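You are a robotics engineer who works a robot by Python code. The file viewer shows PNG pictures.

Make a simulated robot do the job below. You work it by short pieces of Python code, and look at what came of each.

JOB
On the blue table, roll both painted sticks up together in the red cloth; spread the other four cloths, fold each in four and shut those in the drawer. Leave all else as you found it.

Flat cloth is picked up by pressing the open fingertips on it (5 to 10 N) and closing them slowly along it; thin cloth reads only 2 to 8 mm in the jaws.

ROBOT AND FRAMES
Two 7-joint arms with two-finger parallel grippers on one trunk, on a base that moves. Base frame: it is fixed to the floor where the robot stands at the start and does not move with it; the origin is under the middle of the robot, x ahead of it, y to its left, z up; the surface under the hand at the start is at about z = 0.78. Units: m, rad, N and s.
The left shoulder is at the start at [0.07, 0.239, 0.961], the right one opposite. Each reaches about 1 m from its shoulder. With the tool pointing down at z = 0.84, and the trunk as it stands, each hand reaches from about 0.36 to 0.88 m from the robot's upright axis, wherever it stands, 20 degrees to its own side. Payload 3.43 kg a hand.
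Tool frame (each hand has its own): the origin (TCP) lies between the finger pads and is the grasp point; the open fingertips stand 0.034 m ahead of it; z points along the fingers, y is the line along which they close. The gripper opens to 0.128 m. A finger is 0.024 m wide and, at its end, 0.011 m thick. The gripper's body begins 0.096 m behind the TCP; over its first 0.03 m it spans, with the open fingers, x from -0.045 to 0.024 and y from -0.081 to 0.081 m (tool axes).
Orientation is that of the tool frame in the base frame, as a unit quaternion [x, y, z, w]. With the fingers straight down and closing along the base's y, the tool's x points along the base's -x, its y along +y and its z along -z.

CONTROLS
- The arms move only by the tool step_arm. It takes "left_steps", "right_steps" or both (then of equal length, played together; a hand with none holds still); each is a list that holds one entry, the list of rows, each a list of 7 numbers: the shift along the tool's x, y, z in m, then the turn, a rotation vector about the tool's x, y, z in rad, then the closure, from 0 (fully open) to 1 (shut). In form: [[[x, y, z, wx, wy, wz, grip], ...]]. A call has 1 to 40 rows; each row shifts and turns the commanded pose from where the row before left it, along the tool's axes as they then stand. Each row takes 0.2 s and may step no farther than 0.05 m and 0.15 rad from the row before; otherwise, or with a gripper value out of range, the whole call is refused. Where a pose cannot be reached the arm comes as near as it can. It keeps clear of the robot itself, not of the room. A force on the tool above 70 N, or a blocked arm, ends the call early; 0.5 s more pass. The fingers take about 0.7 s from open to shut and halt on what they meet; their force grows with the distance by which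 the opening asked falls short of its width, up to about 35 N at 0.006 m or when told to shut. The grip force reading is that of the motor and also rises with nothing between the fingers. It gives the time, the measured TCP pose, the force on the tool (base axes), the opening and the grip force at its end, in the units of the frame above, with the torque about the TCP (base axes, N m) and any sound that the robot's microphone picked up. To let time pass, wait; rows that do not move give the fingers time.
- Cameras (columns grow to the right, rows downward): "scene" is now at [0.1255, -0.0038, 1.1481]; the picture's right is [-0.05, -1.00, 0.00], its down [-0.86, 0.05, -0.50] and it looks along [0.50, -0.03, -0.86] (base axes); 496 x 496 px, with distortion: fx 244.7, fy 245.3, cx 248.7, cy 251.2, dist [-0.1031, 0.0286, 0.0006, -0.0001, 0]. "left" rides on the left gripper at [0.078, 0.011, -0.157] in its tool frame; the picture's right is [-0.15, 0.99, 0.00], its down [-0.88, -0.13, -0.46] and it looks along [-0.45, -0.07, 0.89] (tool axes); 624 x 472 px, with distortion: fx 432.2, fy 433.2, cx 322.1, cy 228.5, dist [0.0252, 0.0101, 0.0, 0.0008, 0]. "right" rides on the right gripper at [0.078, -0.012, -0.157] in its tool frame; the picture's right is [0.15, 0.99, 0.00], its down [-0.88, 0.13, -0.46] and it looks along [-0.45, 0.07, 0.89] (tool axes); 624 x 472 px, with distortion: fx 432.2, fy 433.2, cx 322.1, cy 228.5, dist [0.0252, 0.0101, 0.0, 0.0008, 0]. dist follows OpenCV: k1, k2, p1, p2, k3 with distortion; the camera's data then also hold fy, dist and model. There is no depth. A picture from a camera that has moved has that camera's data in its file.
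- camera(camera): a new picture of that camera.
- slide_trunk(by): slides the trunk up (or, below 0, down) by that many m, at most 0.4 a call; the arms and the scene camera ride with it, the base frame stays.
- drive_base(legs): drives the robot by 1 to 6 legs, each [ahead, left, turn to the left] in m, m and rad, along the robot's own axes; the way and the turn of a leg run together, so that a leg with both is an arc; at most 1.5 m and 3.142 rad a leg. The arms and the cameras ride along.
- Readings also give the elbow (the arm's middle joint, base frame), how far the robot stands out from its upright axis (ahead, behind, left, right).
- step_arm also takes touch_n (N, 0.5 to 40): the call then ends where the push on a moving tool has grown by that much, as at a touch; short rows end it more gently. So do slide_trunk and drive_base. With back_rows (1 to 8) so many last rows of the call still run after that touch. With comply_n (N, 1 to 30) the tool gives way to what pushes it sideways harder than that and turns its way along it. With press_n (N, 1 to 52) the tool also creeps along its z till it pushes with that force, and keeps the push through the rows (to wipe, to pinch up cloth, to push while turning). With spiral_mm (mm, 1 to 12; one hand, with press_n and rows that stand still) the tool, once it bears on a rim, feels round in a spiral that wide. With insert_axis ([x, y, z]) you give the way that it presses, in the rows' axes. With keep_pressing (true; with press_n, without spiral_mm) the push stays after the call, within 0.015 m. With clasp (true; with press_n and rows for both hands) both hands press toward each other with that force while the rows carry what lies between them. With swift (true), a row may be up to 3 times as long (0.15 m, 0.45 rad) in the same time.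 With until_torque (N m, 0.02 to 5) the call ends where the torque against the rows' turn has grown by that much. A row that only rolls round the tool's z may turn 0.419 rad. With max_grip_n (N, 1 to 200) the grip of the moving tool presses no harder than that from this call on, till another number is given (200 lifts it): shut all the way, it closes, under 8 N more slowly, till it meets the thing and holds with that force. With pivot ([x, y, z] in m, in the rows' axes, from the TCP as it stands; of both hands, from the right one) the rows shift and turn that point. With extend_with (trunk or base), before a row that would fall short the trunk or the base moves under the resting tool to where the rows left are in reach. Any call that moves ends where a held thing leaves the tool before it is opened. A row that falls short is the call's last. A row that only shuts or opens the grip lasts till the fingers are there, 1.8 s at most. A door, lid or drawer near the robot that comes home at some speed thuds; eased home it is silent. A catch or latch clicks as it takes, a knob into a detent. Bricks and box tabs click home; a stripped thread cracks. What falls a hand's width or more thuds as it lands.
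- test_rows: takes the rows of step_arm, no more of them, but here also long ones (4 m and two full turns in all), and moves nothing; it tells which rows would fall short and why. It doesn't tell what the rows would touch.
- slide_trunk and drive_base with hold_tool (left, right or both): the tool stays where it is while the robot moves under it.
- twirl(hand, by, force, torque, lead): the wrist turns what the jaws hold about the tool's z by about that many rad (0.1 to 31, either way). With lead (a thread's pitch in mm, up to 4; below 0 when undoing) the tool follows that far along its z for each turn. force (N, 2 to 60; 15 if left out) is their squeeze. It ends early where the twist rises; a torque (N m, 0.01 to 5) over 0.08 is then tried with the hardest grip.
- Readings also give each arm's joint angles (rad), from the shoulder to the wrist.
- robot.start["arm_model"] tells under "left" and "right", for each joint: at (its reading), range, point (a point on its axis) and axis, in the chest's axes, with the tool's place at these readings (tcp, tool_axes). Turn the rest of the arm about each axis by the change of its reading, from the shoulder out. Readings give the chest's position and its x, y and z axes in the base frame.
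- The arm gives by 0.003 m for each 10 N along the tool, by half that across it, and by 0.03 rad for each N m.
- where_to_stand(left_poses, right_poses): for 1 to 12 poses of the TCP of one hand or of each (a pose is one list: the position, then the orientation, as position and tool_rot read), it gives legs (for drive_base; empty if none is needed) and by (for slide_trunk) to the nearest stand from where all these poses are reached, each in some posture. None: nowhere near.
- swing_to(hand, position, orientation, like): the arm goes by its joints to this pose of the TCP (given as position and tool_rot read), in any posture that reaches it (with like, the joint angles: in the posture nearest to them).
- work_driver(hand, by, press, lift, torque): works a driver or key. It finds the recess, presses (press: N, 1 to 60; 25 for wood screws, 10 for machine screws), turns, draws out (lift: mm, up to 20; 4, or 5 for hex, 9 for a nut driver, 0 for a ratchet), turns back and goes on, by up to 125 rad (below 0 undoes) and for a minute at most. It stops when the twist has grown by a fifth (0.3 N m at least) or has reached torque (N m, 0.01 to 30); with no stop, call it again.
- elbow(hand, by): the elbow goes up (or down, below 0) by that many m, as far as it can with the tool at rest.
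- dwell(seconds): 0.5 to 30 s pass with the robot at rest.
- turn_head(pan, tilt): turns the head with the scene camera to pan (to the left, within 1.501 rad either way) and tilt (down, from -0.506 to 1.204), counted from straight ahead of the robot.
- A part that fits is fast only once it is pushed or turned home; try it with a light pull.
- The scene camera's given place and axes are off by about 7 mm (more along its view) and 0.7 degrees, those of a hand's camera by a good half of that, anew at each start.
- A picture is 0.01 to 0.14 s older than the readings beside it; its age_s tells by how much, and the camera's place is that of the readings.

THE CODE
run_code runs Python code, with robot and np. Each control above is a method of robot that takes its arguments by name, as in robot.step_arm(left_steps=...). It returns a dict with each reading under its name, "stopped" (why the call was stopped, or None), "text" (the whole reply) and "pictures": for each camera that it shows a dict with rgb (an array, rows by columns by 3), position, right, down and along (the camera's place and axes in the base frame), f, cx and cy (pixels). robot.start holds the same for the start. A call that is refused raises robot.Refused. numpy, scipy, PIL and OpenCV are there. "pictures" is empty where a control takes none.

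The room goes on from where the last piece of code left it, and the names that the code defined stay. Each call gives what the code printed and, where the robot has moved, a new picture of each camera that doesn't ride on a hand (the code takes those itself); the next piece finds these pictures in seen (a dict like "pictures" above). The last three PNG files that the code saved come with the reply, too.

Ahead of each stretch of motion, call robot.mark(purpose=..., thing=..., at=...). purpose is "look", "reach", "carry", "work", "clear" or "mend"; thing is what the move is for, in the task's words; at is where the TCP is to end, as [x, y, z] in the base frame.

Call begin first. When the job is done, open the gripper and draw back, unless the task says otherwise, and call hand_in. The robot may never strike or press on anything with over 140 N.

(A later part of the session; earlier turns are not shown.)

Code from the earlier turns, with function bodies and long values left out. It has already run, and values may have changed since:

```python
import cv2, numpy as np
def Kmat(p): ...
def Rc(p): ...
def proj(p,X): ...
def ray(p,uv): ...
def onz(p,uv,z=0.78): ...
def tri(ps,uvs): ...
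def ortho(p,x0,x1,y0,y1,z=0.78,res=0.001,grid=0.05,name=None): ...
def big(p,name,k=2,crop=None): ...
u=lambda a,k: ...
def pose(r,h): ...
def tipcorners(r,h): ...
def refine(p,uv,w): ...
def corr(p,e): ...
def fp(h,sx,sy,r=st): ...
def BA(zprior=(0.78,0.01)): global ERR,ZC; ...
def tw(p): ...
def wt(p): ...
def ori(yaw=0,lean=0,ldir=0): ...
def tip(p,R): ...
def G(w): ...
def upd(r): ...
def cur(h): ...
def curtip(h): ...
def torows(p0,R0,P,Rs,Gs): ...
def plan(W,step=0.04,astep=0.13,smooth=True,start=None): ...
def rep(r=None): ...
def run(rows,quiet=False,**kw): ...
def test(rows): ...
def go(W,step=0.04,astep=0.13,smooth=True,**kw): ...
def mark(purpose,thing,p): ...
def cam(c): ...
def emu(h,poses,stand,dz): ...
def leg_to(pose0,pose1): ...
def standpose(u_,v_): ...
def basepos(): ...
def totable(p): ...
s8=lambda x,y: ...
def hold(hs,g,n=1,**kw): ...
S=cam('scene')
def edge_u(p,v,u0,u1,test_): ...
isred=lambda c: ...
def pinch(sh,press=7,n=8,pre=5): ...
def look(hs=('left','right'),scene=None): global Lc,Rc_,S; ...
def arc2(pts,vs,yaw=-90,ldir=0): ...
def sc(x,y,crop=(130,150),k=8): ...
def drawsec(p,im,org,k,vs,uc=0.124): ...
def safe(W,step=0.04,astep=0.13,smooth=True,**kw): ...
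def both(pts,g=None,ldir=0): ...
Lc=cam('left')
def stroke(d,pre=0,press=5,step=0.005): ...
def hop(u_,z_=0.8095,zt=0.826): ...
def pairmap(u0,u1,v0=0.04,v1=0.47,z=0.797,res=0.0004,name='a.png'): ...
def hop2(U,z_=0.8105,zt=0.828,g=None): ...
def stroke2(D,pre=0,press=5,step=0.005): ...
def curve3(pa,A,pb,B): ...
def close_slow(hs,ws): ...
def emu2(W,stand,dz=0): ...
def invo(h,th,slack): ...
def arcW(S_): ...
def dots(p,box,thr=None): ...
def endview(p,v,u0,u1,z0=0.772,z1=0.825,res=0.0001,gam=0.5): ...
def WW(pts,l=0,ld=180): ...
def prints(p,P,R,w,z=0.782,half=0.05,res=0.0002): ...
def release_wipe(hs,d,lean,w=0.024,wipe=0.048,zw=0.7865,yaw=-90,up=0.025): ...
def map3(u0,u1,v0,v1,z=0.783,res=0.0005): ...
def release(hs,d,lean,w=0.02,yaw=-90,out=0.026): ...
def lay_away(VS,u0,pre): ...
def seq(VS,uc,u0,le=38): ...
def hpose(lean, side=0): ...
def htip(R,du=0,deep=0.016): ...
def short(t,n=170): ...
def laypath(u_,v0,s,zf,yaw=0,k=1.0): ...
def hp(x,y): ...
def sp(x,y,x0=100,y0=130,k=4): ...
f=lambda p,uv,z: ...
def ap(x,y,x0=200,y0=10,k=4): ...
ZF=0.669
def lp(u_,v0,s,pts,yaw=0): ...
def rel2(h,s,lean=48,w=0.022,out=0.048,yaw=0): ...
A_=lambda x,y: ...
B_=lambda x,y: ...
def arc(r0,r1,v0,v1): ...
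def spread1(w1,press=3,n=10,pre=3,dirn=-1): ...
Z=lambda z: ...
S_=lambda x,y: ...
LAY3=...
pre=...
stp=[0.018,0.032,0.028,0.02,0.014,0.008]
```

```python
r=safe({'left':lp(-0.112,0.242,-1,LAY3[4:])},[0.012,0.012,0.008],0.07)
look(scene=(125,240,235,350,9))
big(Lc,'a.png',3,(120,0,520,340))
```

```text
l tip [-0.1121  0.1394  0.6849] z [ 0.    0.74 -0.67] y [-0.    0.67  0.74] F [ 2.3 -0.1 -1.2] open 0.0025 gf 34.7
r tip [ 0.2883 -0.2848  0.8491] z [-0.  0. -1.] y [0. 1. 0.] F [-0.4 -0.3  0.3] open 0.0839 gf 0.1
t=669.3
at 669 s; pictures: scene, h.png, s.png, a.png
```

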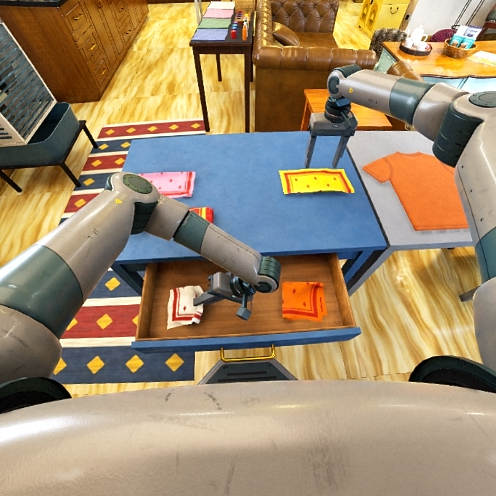

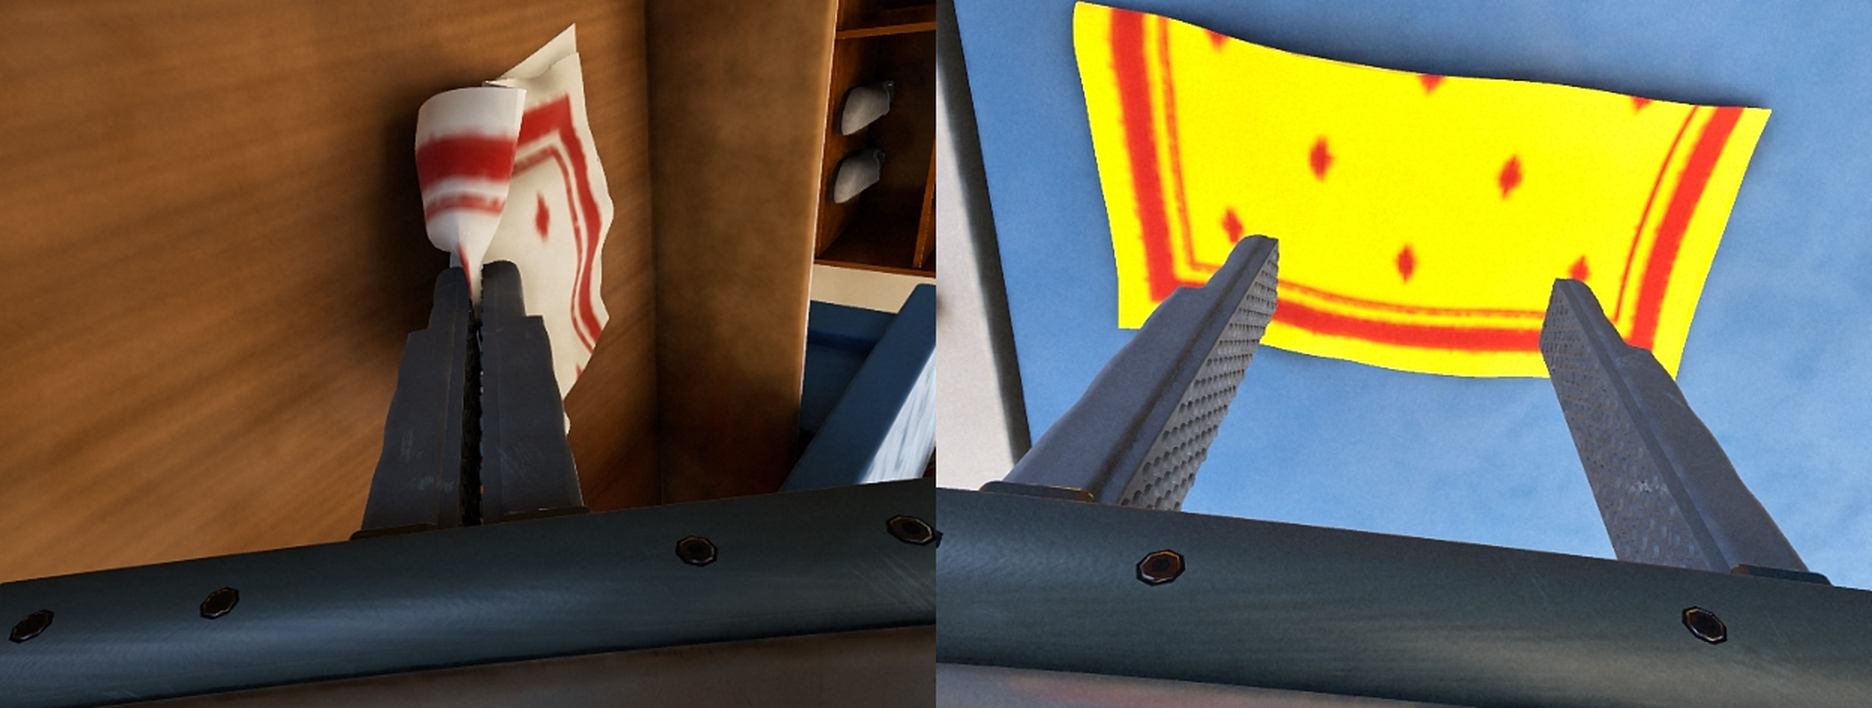

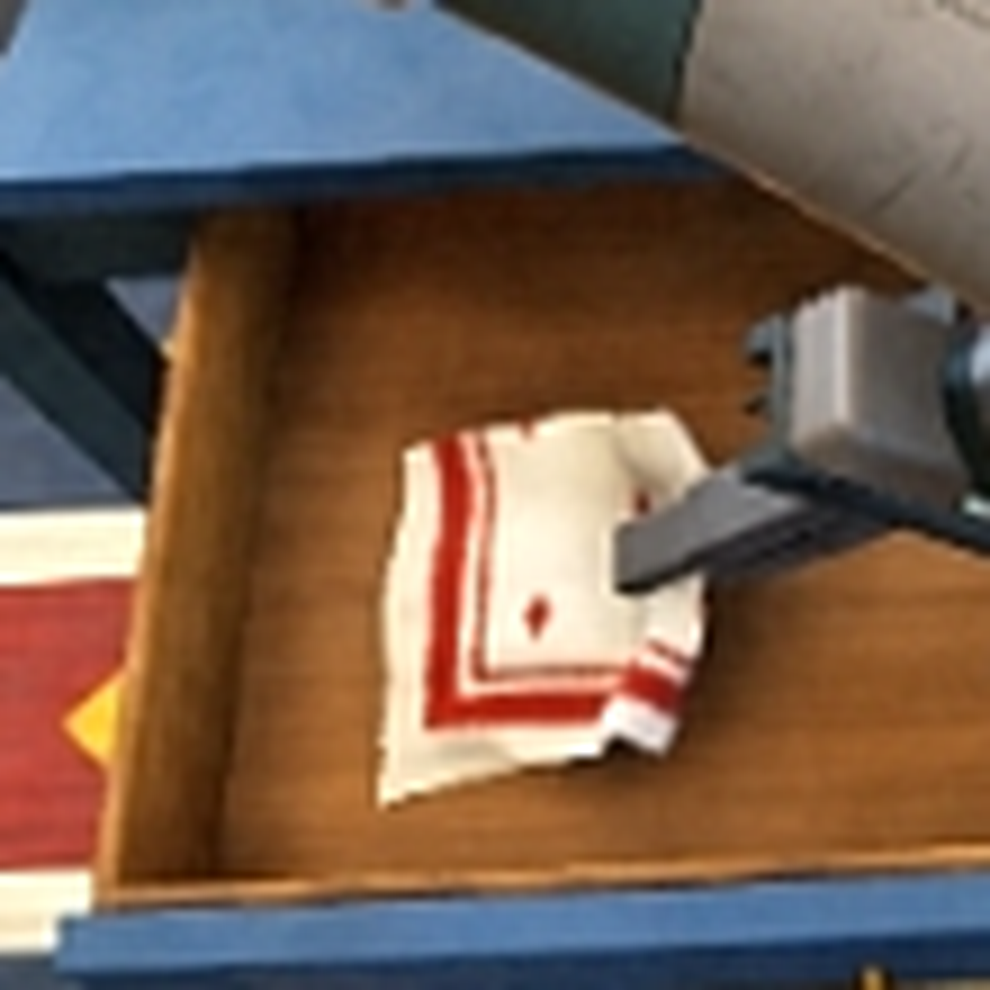

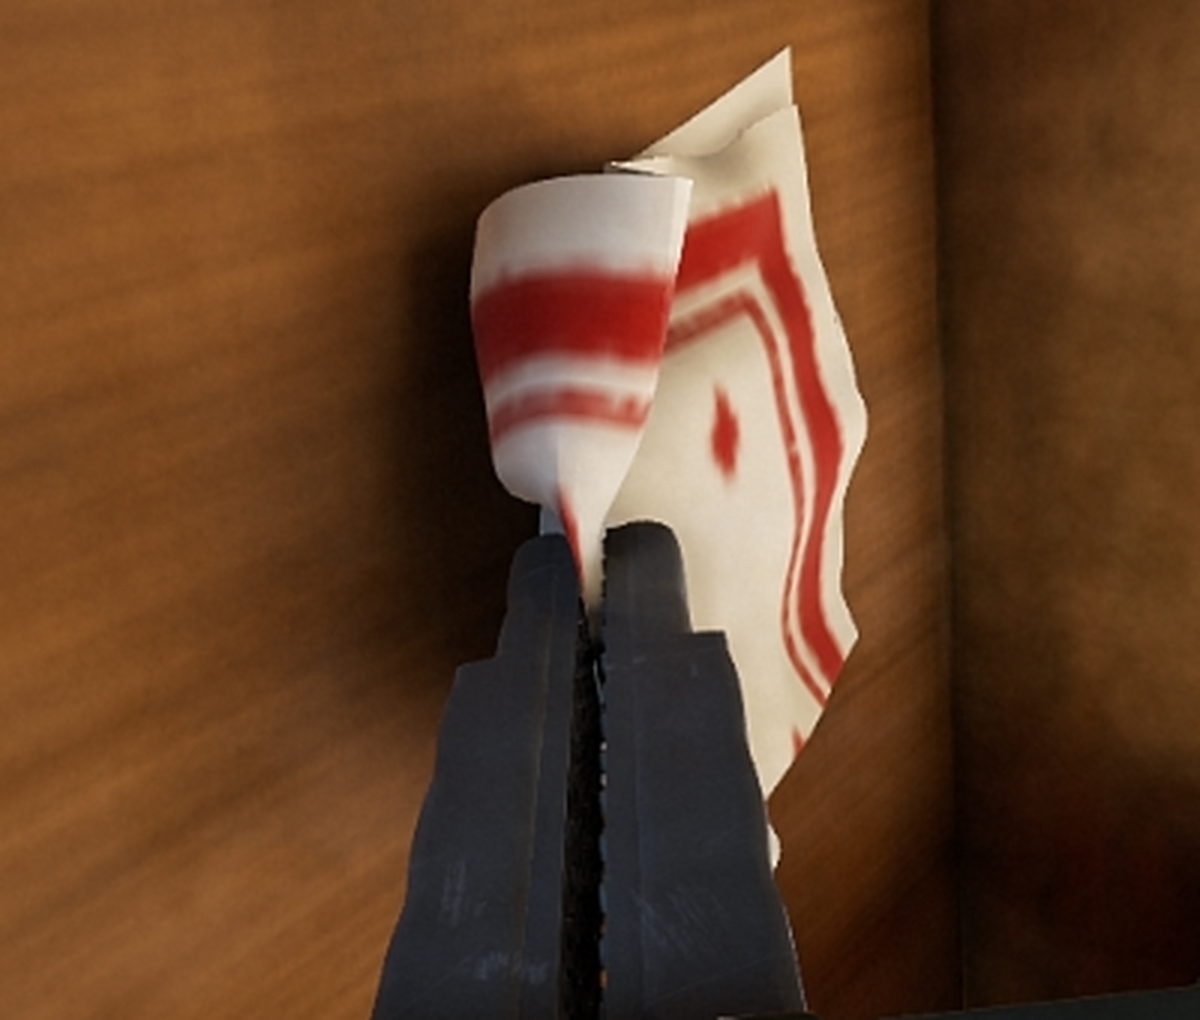

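```python
mark('mend','white cloth',[-0.112,0.0,0.785])
W={'left':[([-0.112,0.138,ZF+0.04],ori(0,38,-90),None),([-0.112,0.125,ZF+0.08],ori(0,20,-90),None),([-0.112,0.09,ZF+0.112],ori(0,5,-90),None),([-0.112,0.03,ZF+0.118],ori(0),None),([-0.112,0.005,ZF+0.116],ori(0),None)]}
r=safe(W,[0.012,0.016,0.018,0.018,0.01],0.1)
look(scene=(195,240,305,350,9))
big(Lc,'a.png',4,(200,10,460,340))
```

```text
l tip [-0.1121  0.0057  0.785 ] z [-0. -0. -1.] y [ 0.  1. -0.] F [-0.5 -0.  -0.1] open 0.0025 gf 35.4
r tip [ 0.2883 -0.2846  0.8491] z [-0.  0. -1.] y [0. 1. 0.] F [-0.6 -0.5  0.1] open 0.0839 gf 0.0
t=673.0
at 673 s; pictures: scene, h.png, s.png, a.png
```

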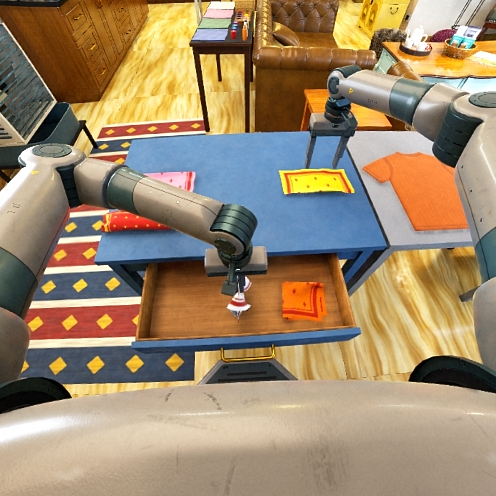

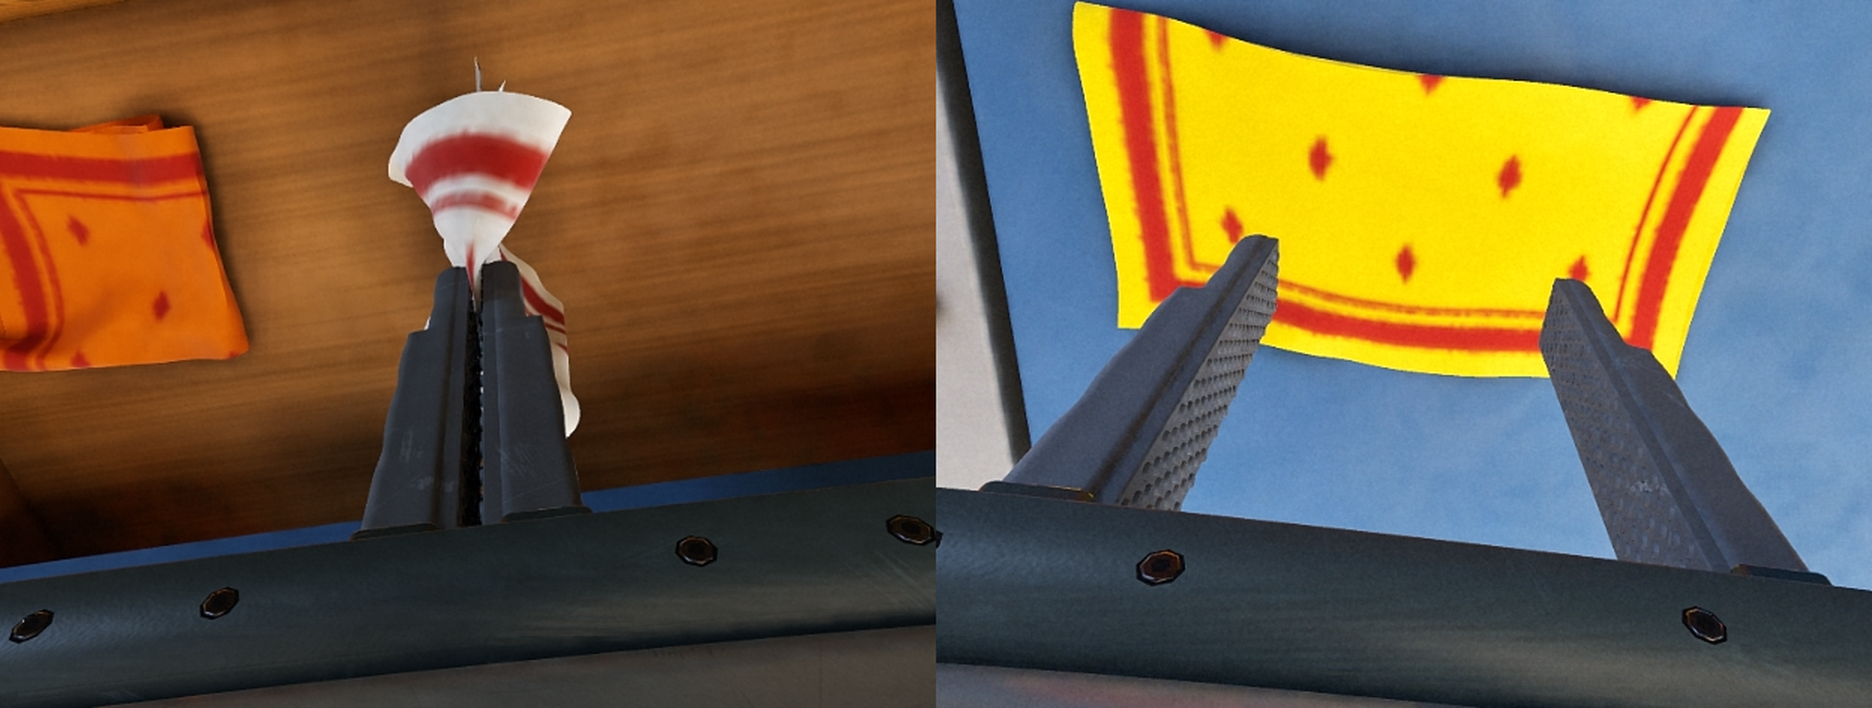

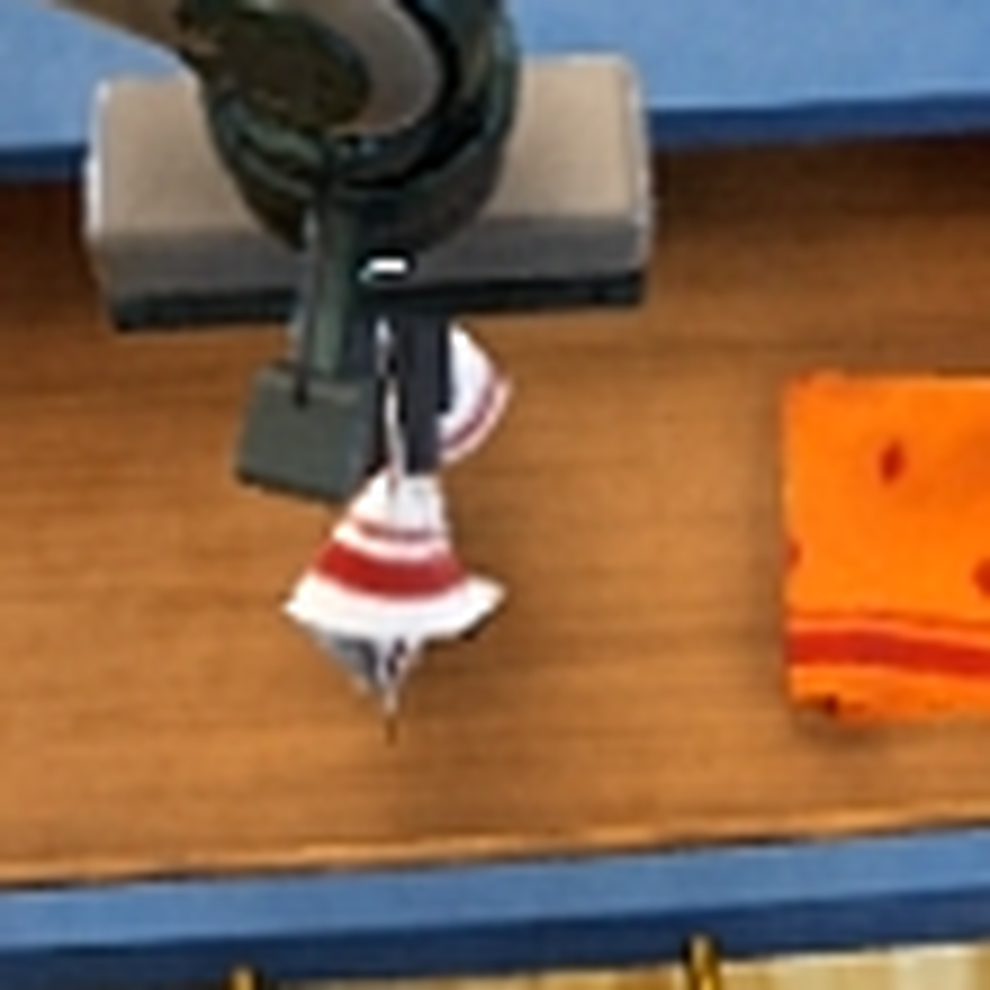

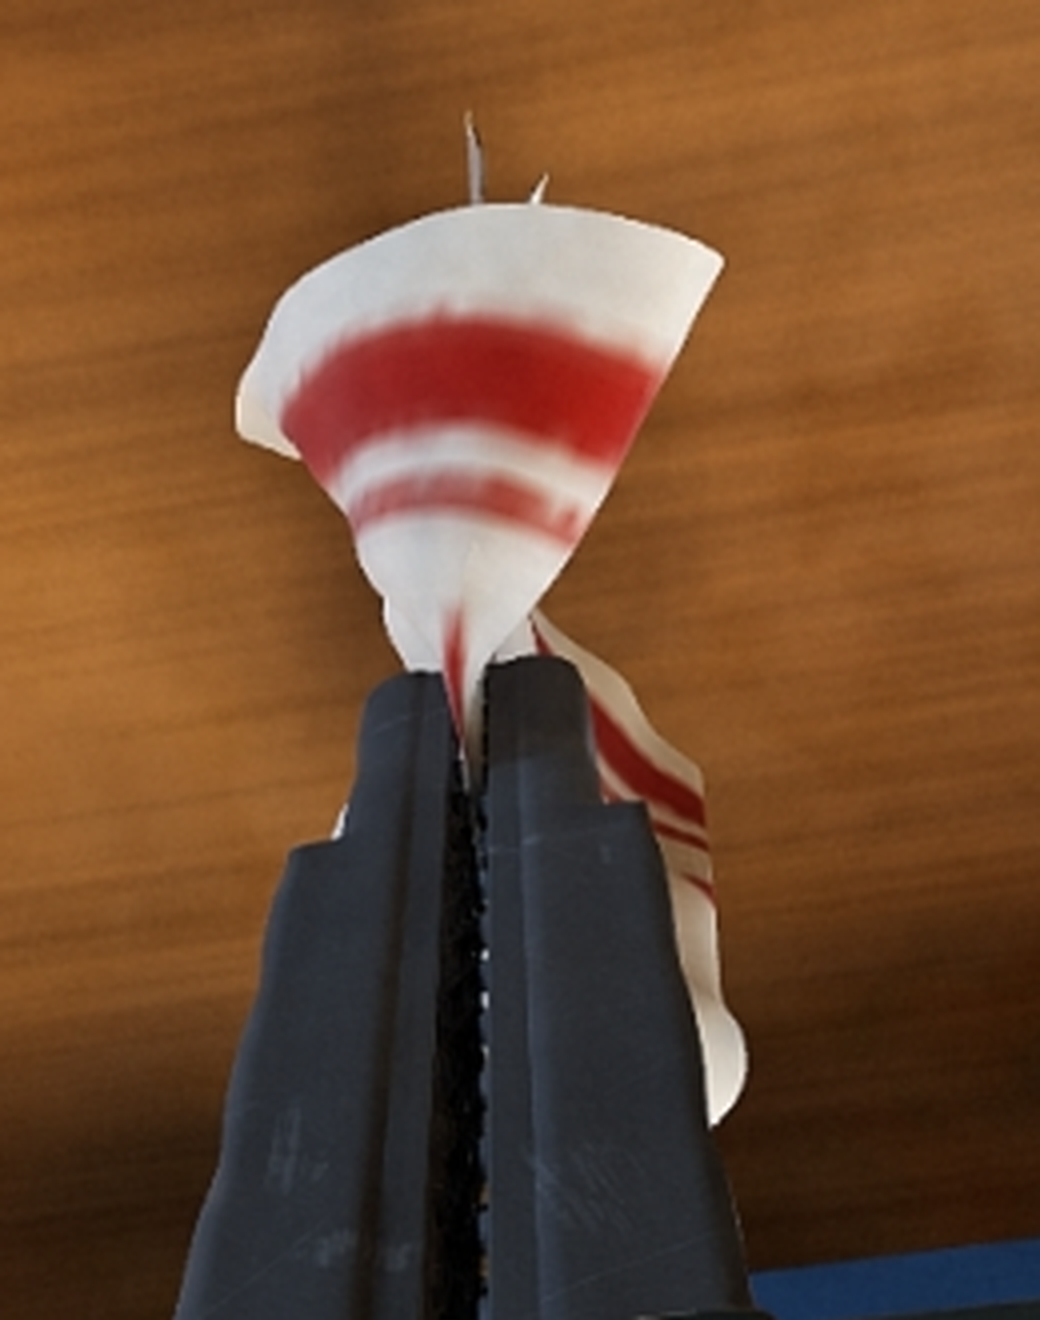

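```python
mark('carry','white cloth',[-0.112,-0.018,ZF+0.016])
LAY4=[(0.003,0.097,4),(0.014,0.086,9),(0.034,0.075,16),(0.055,0.060,25),(0.075,0.040,35),(0.090,0.023,43),(0.099,0.016,48)]
pre=[([-0.112,-0.03,ZF+0.117],ori(0),None),([-0.112,-0.10,ZF+0.116],ori(0),None),([-0.112,-0.118,ZF+0.108],ori(0),None)]
r=safe({'left':pre+lp(-0.112,-0.118,1,LAY4[:5])},[0.014,0.02,0.008,0.006,0.008,0.012,0.013,0.012],0.07)
look(scene=(215,240,325,350,9))
big(Lc,'a.png',3,(120,0,520,340))
```

```text
l tip [-0.1116 -0.0429  0.709 ] z [-0.   -0.57 -0.82] y [-0.    0.82 -0.57] F [-1.4 -0.9  3.1] open 0.0025 gf 34.2
r tip [ 0.2883 -0.2843  0.849 ] z [-0.  0. -1.] y [0. 1. 0.] F [-0.7 -0.5  0.7] open 0.0839 gf 0.0
t=678.3
at 679 s; pictures: scene, h.png, s.png, a.png
```

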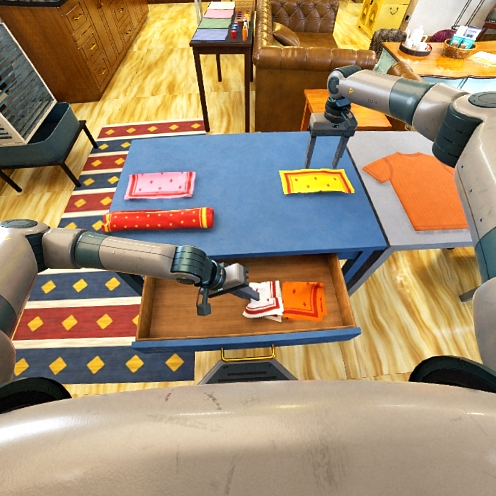

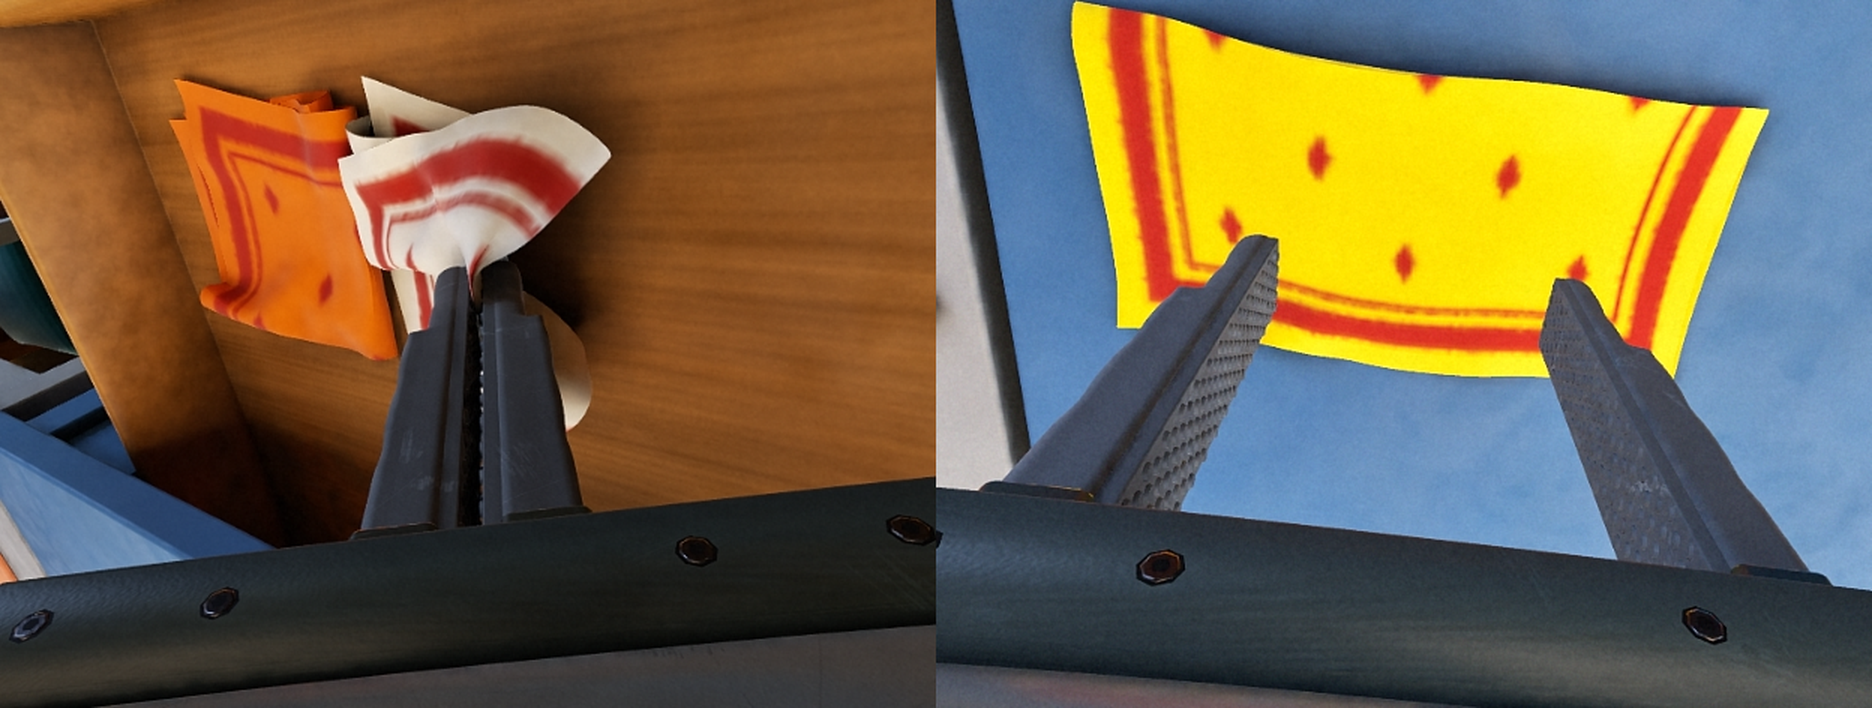

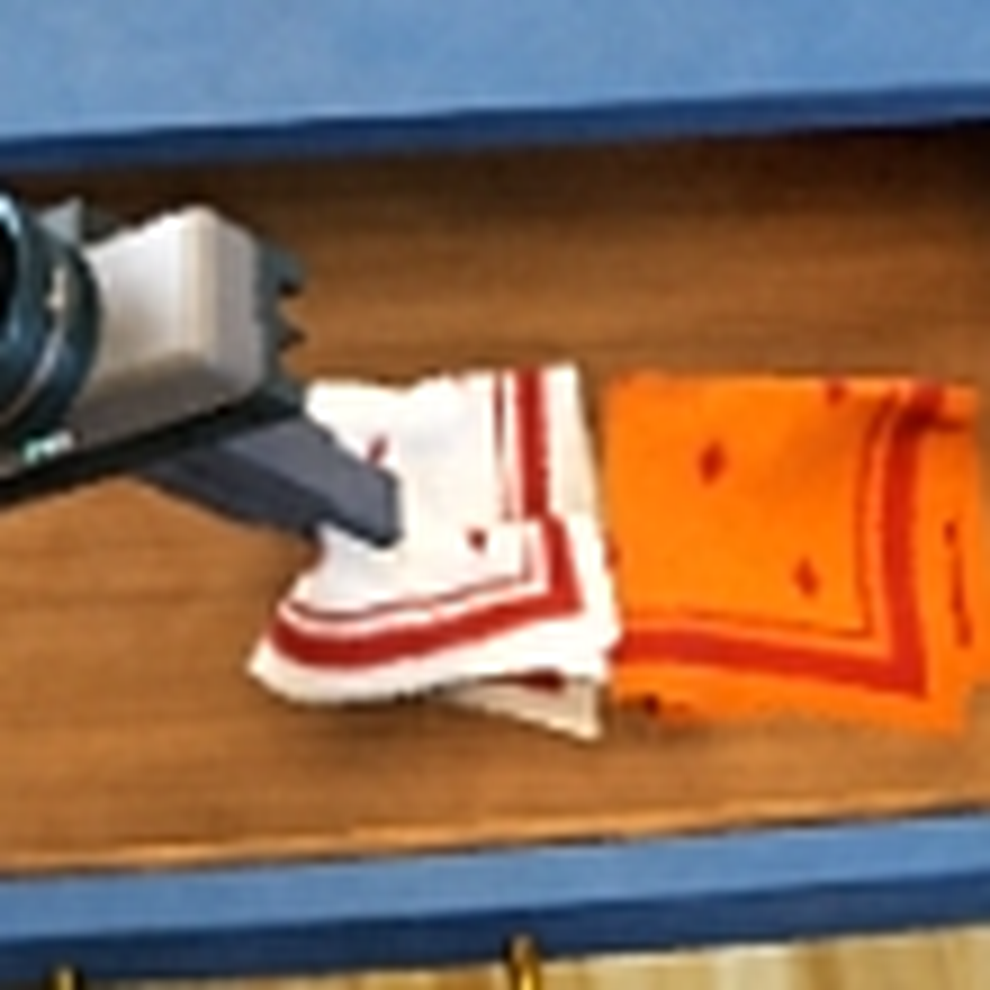

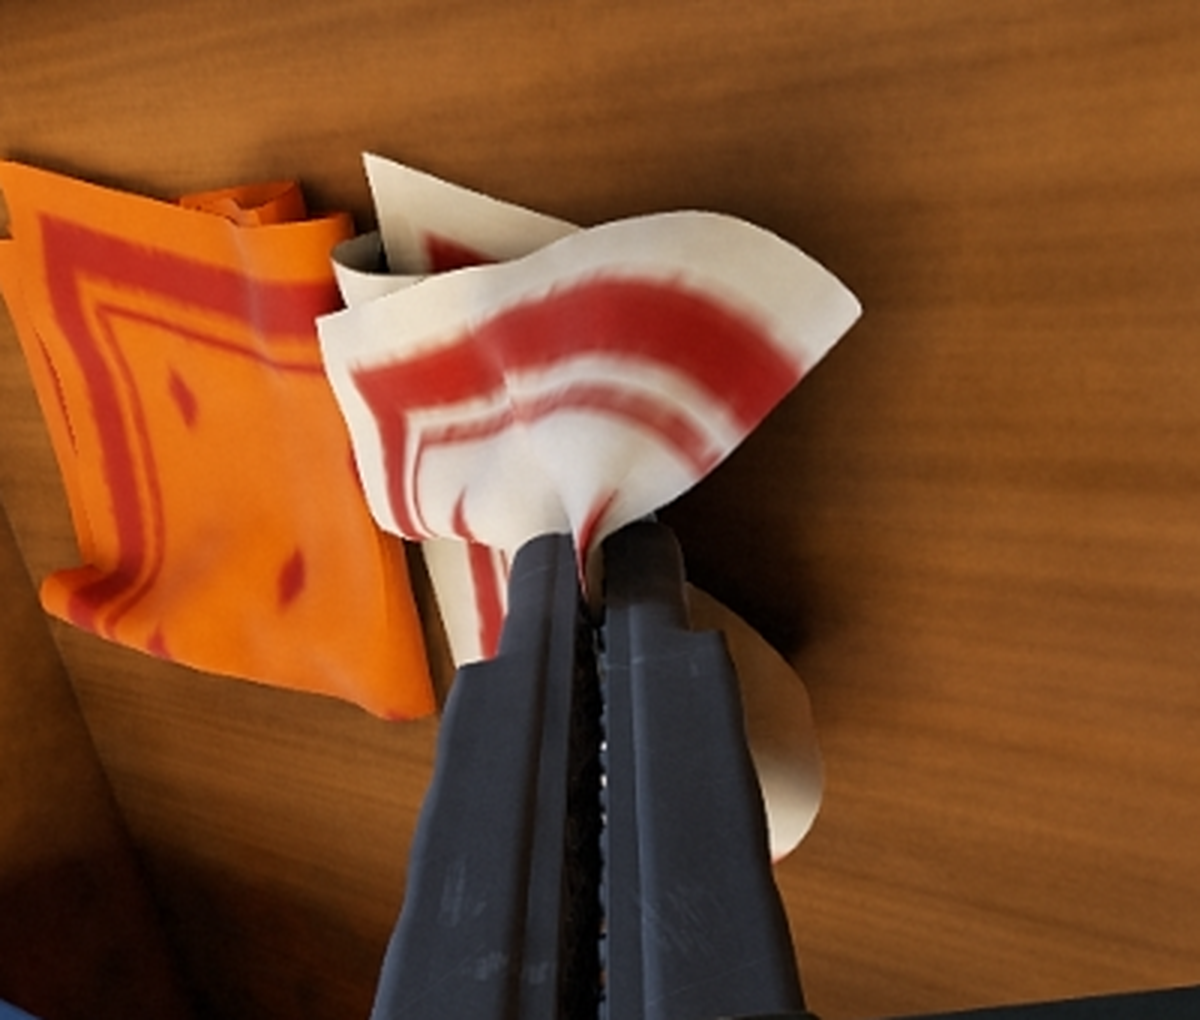

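```python
mark('mend','white cloth',[-0.112,-0.07,ZF+0.083])
r=safe({'left':[([-0.112,-0.055,ZF+0.062],ori(0,26,90),None),([-0.112,-0.072,ZF+0.084],ori(0,16,90),None)]},[0.012,0.01],0.07)
look(scene=(215,240,325,350,9))
big(Lc,'a.png',4,(180,10,460,320))
```

```text
l tip [-0.1122 -0.0727  0.7528] z [ 0.   -0.28 -0.96] y [-0.    0.96 -0.28] F [-0.8  0.3  1. ] open 0.0025 gf 34.9
r tip [ 0.2883 -0.2846  0.849 ] z [-0.  0. -1.] y [0. 1. 0.] F [-0.5 -0.6  0.5] open 0.0839 gf 0.1
t=681.0
at 681 s; pictures: scene, h.png, s.png, a.png
```

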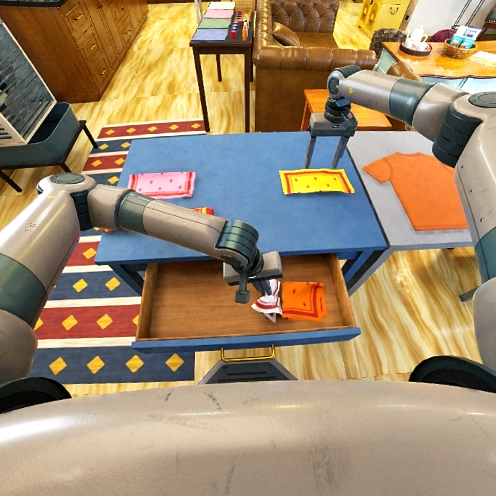

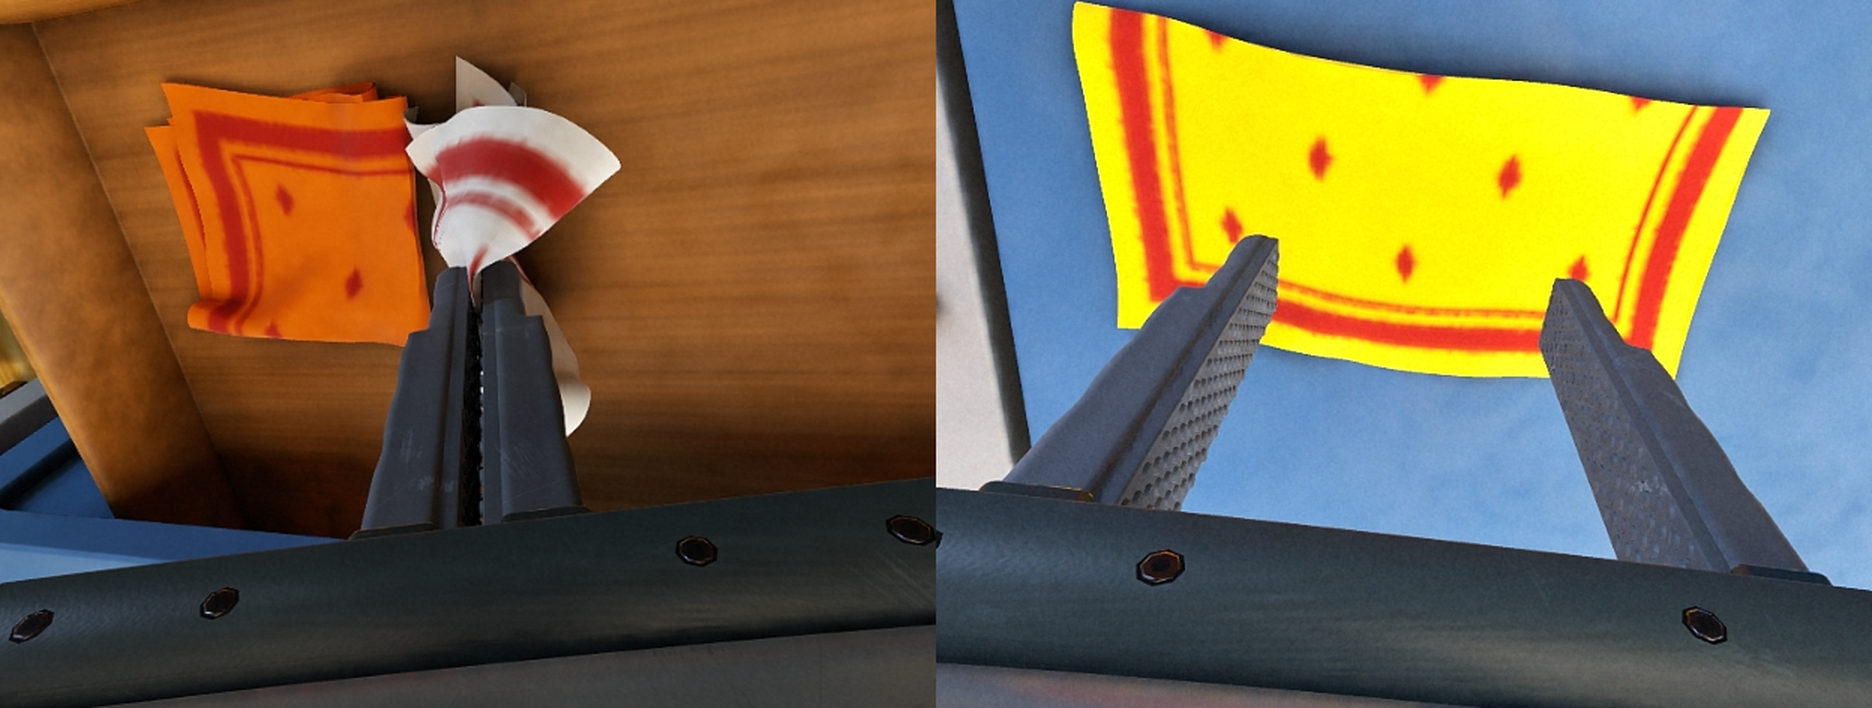

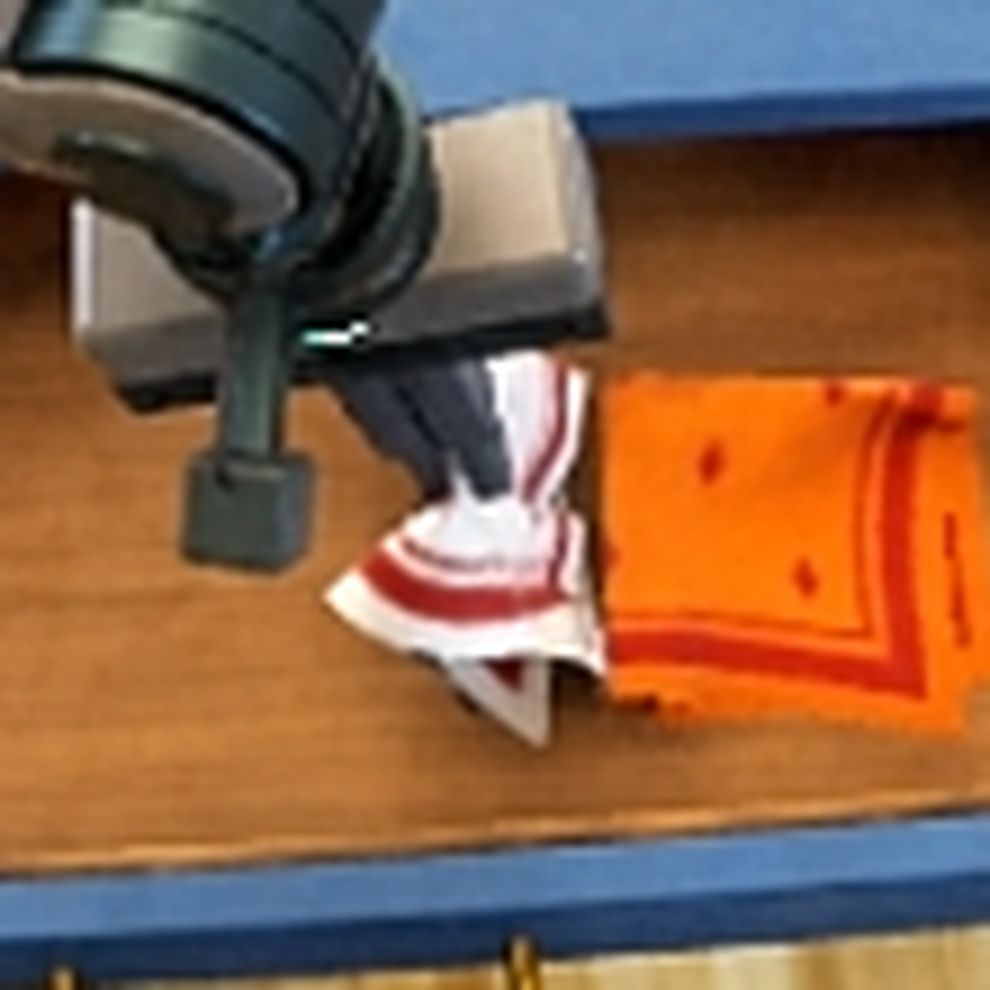

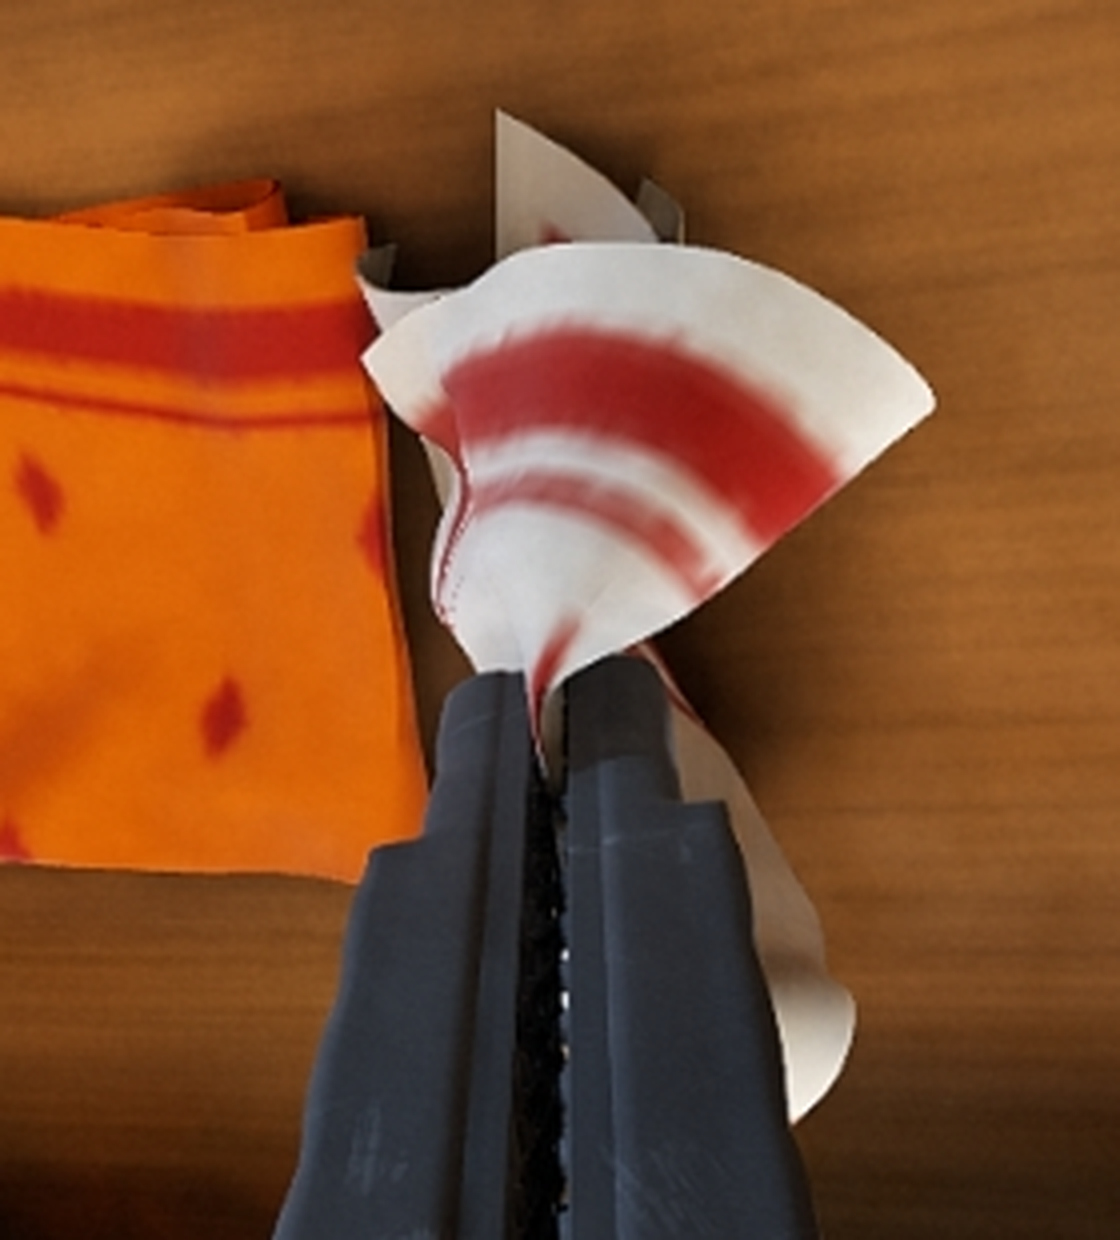

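```python
r=safe({'left':[([-0.112,-0.052,ZF+0.083],ori(0,18,90),None),([-0.112,-0.036,ZF+0.073],ori(0,22,90),None),([-0.112,-0.02,ZF+0.058],ori(0,28,90),None)]},[0.01,0.01,0.011],0.07)
look(scene=(215,240,325,350,9))
big(Lc,'a.png',4,(180,10,460,320))
```

```text
l tip [-0.112  -0.0194  0.7273] z [ 0.   -0.47 -0.88] y [ 0.    0.88 -0.47] F [-1.1 -0.7  2.4] open 0.0025 gf 35.1
r tip [ 0.2882 -0.2842  0.8493] z [-0.  0. -1.] y [0. 1. 0.] F [-0.7 -0.4  0.5] open 0.0839 gf 0.1
t=683.1
at 683 s; pictures: scene, h.png, s.png, a.png
```

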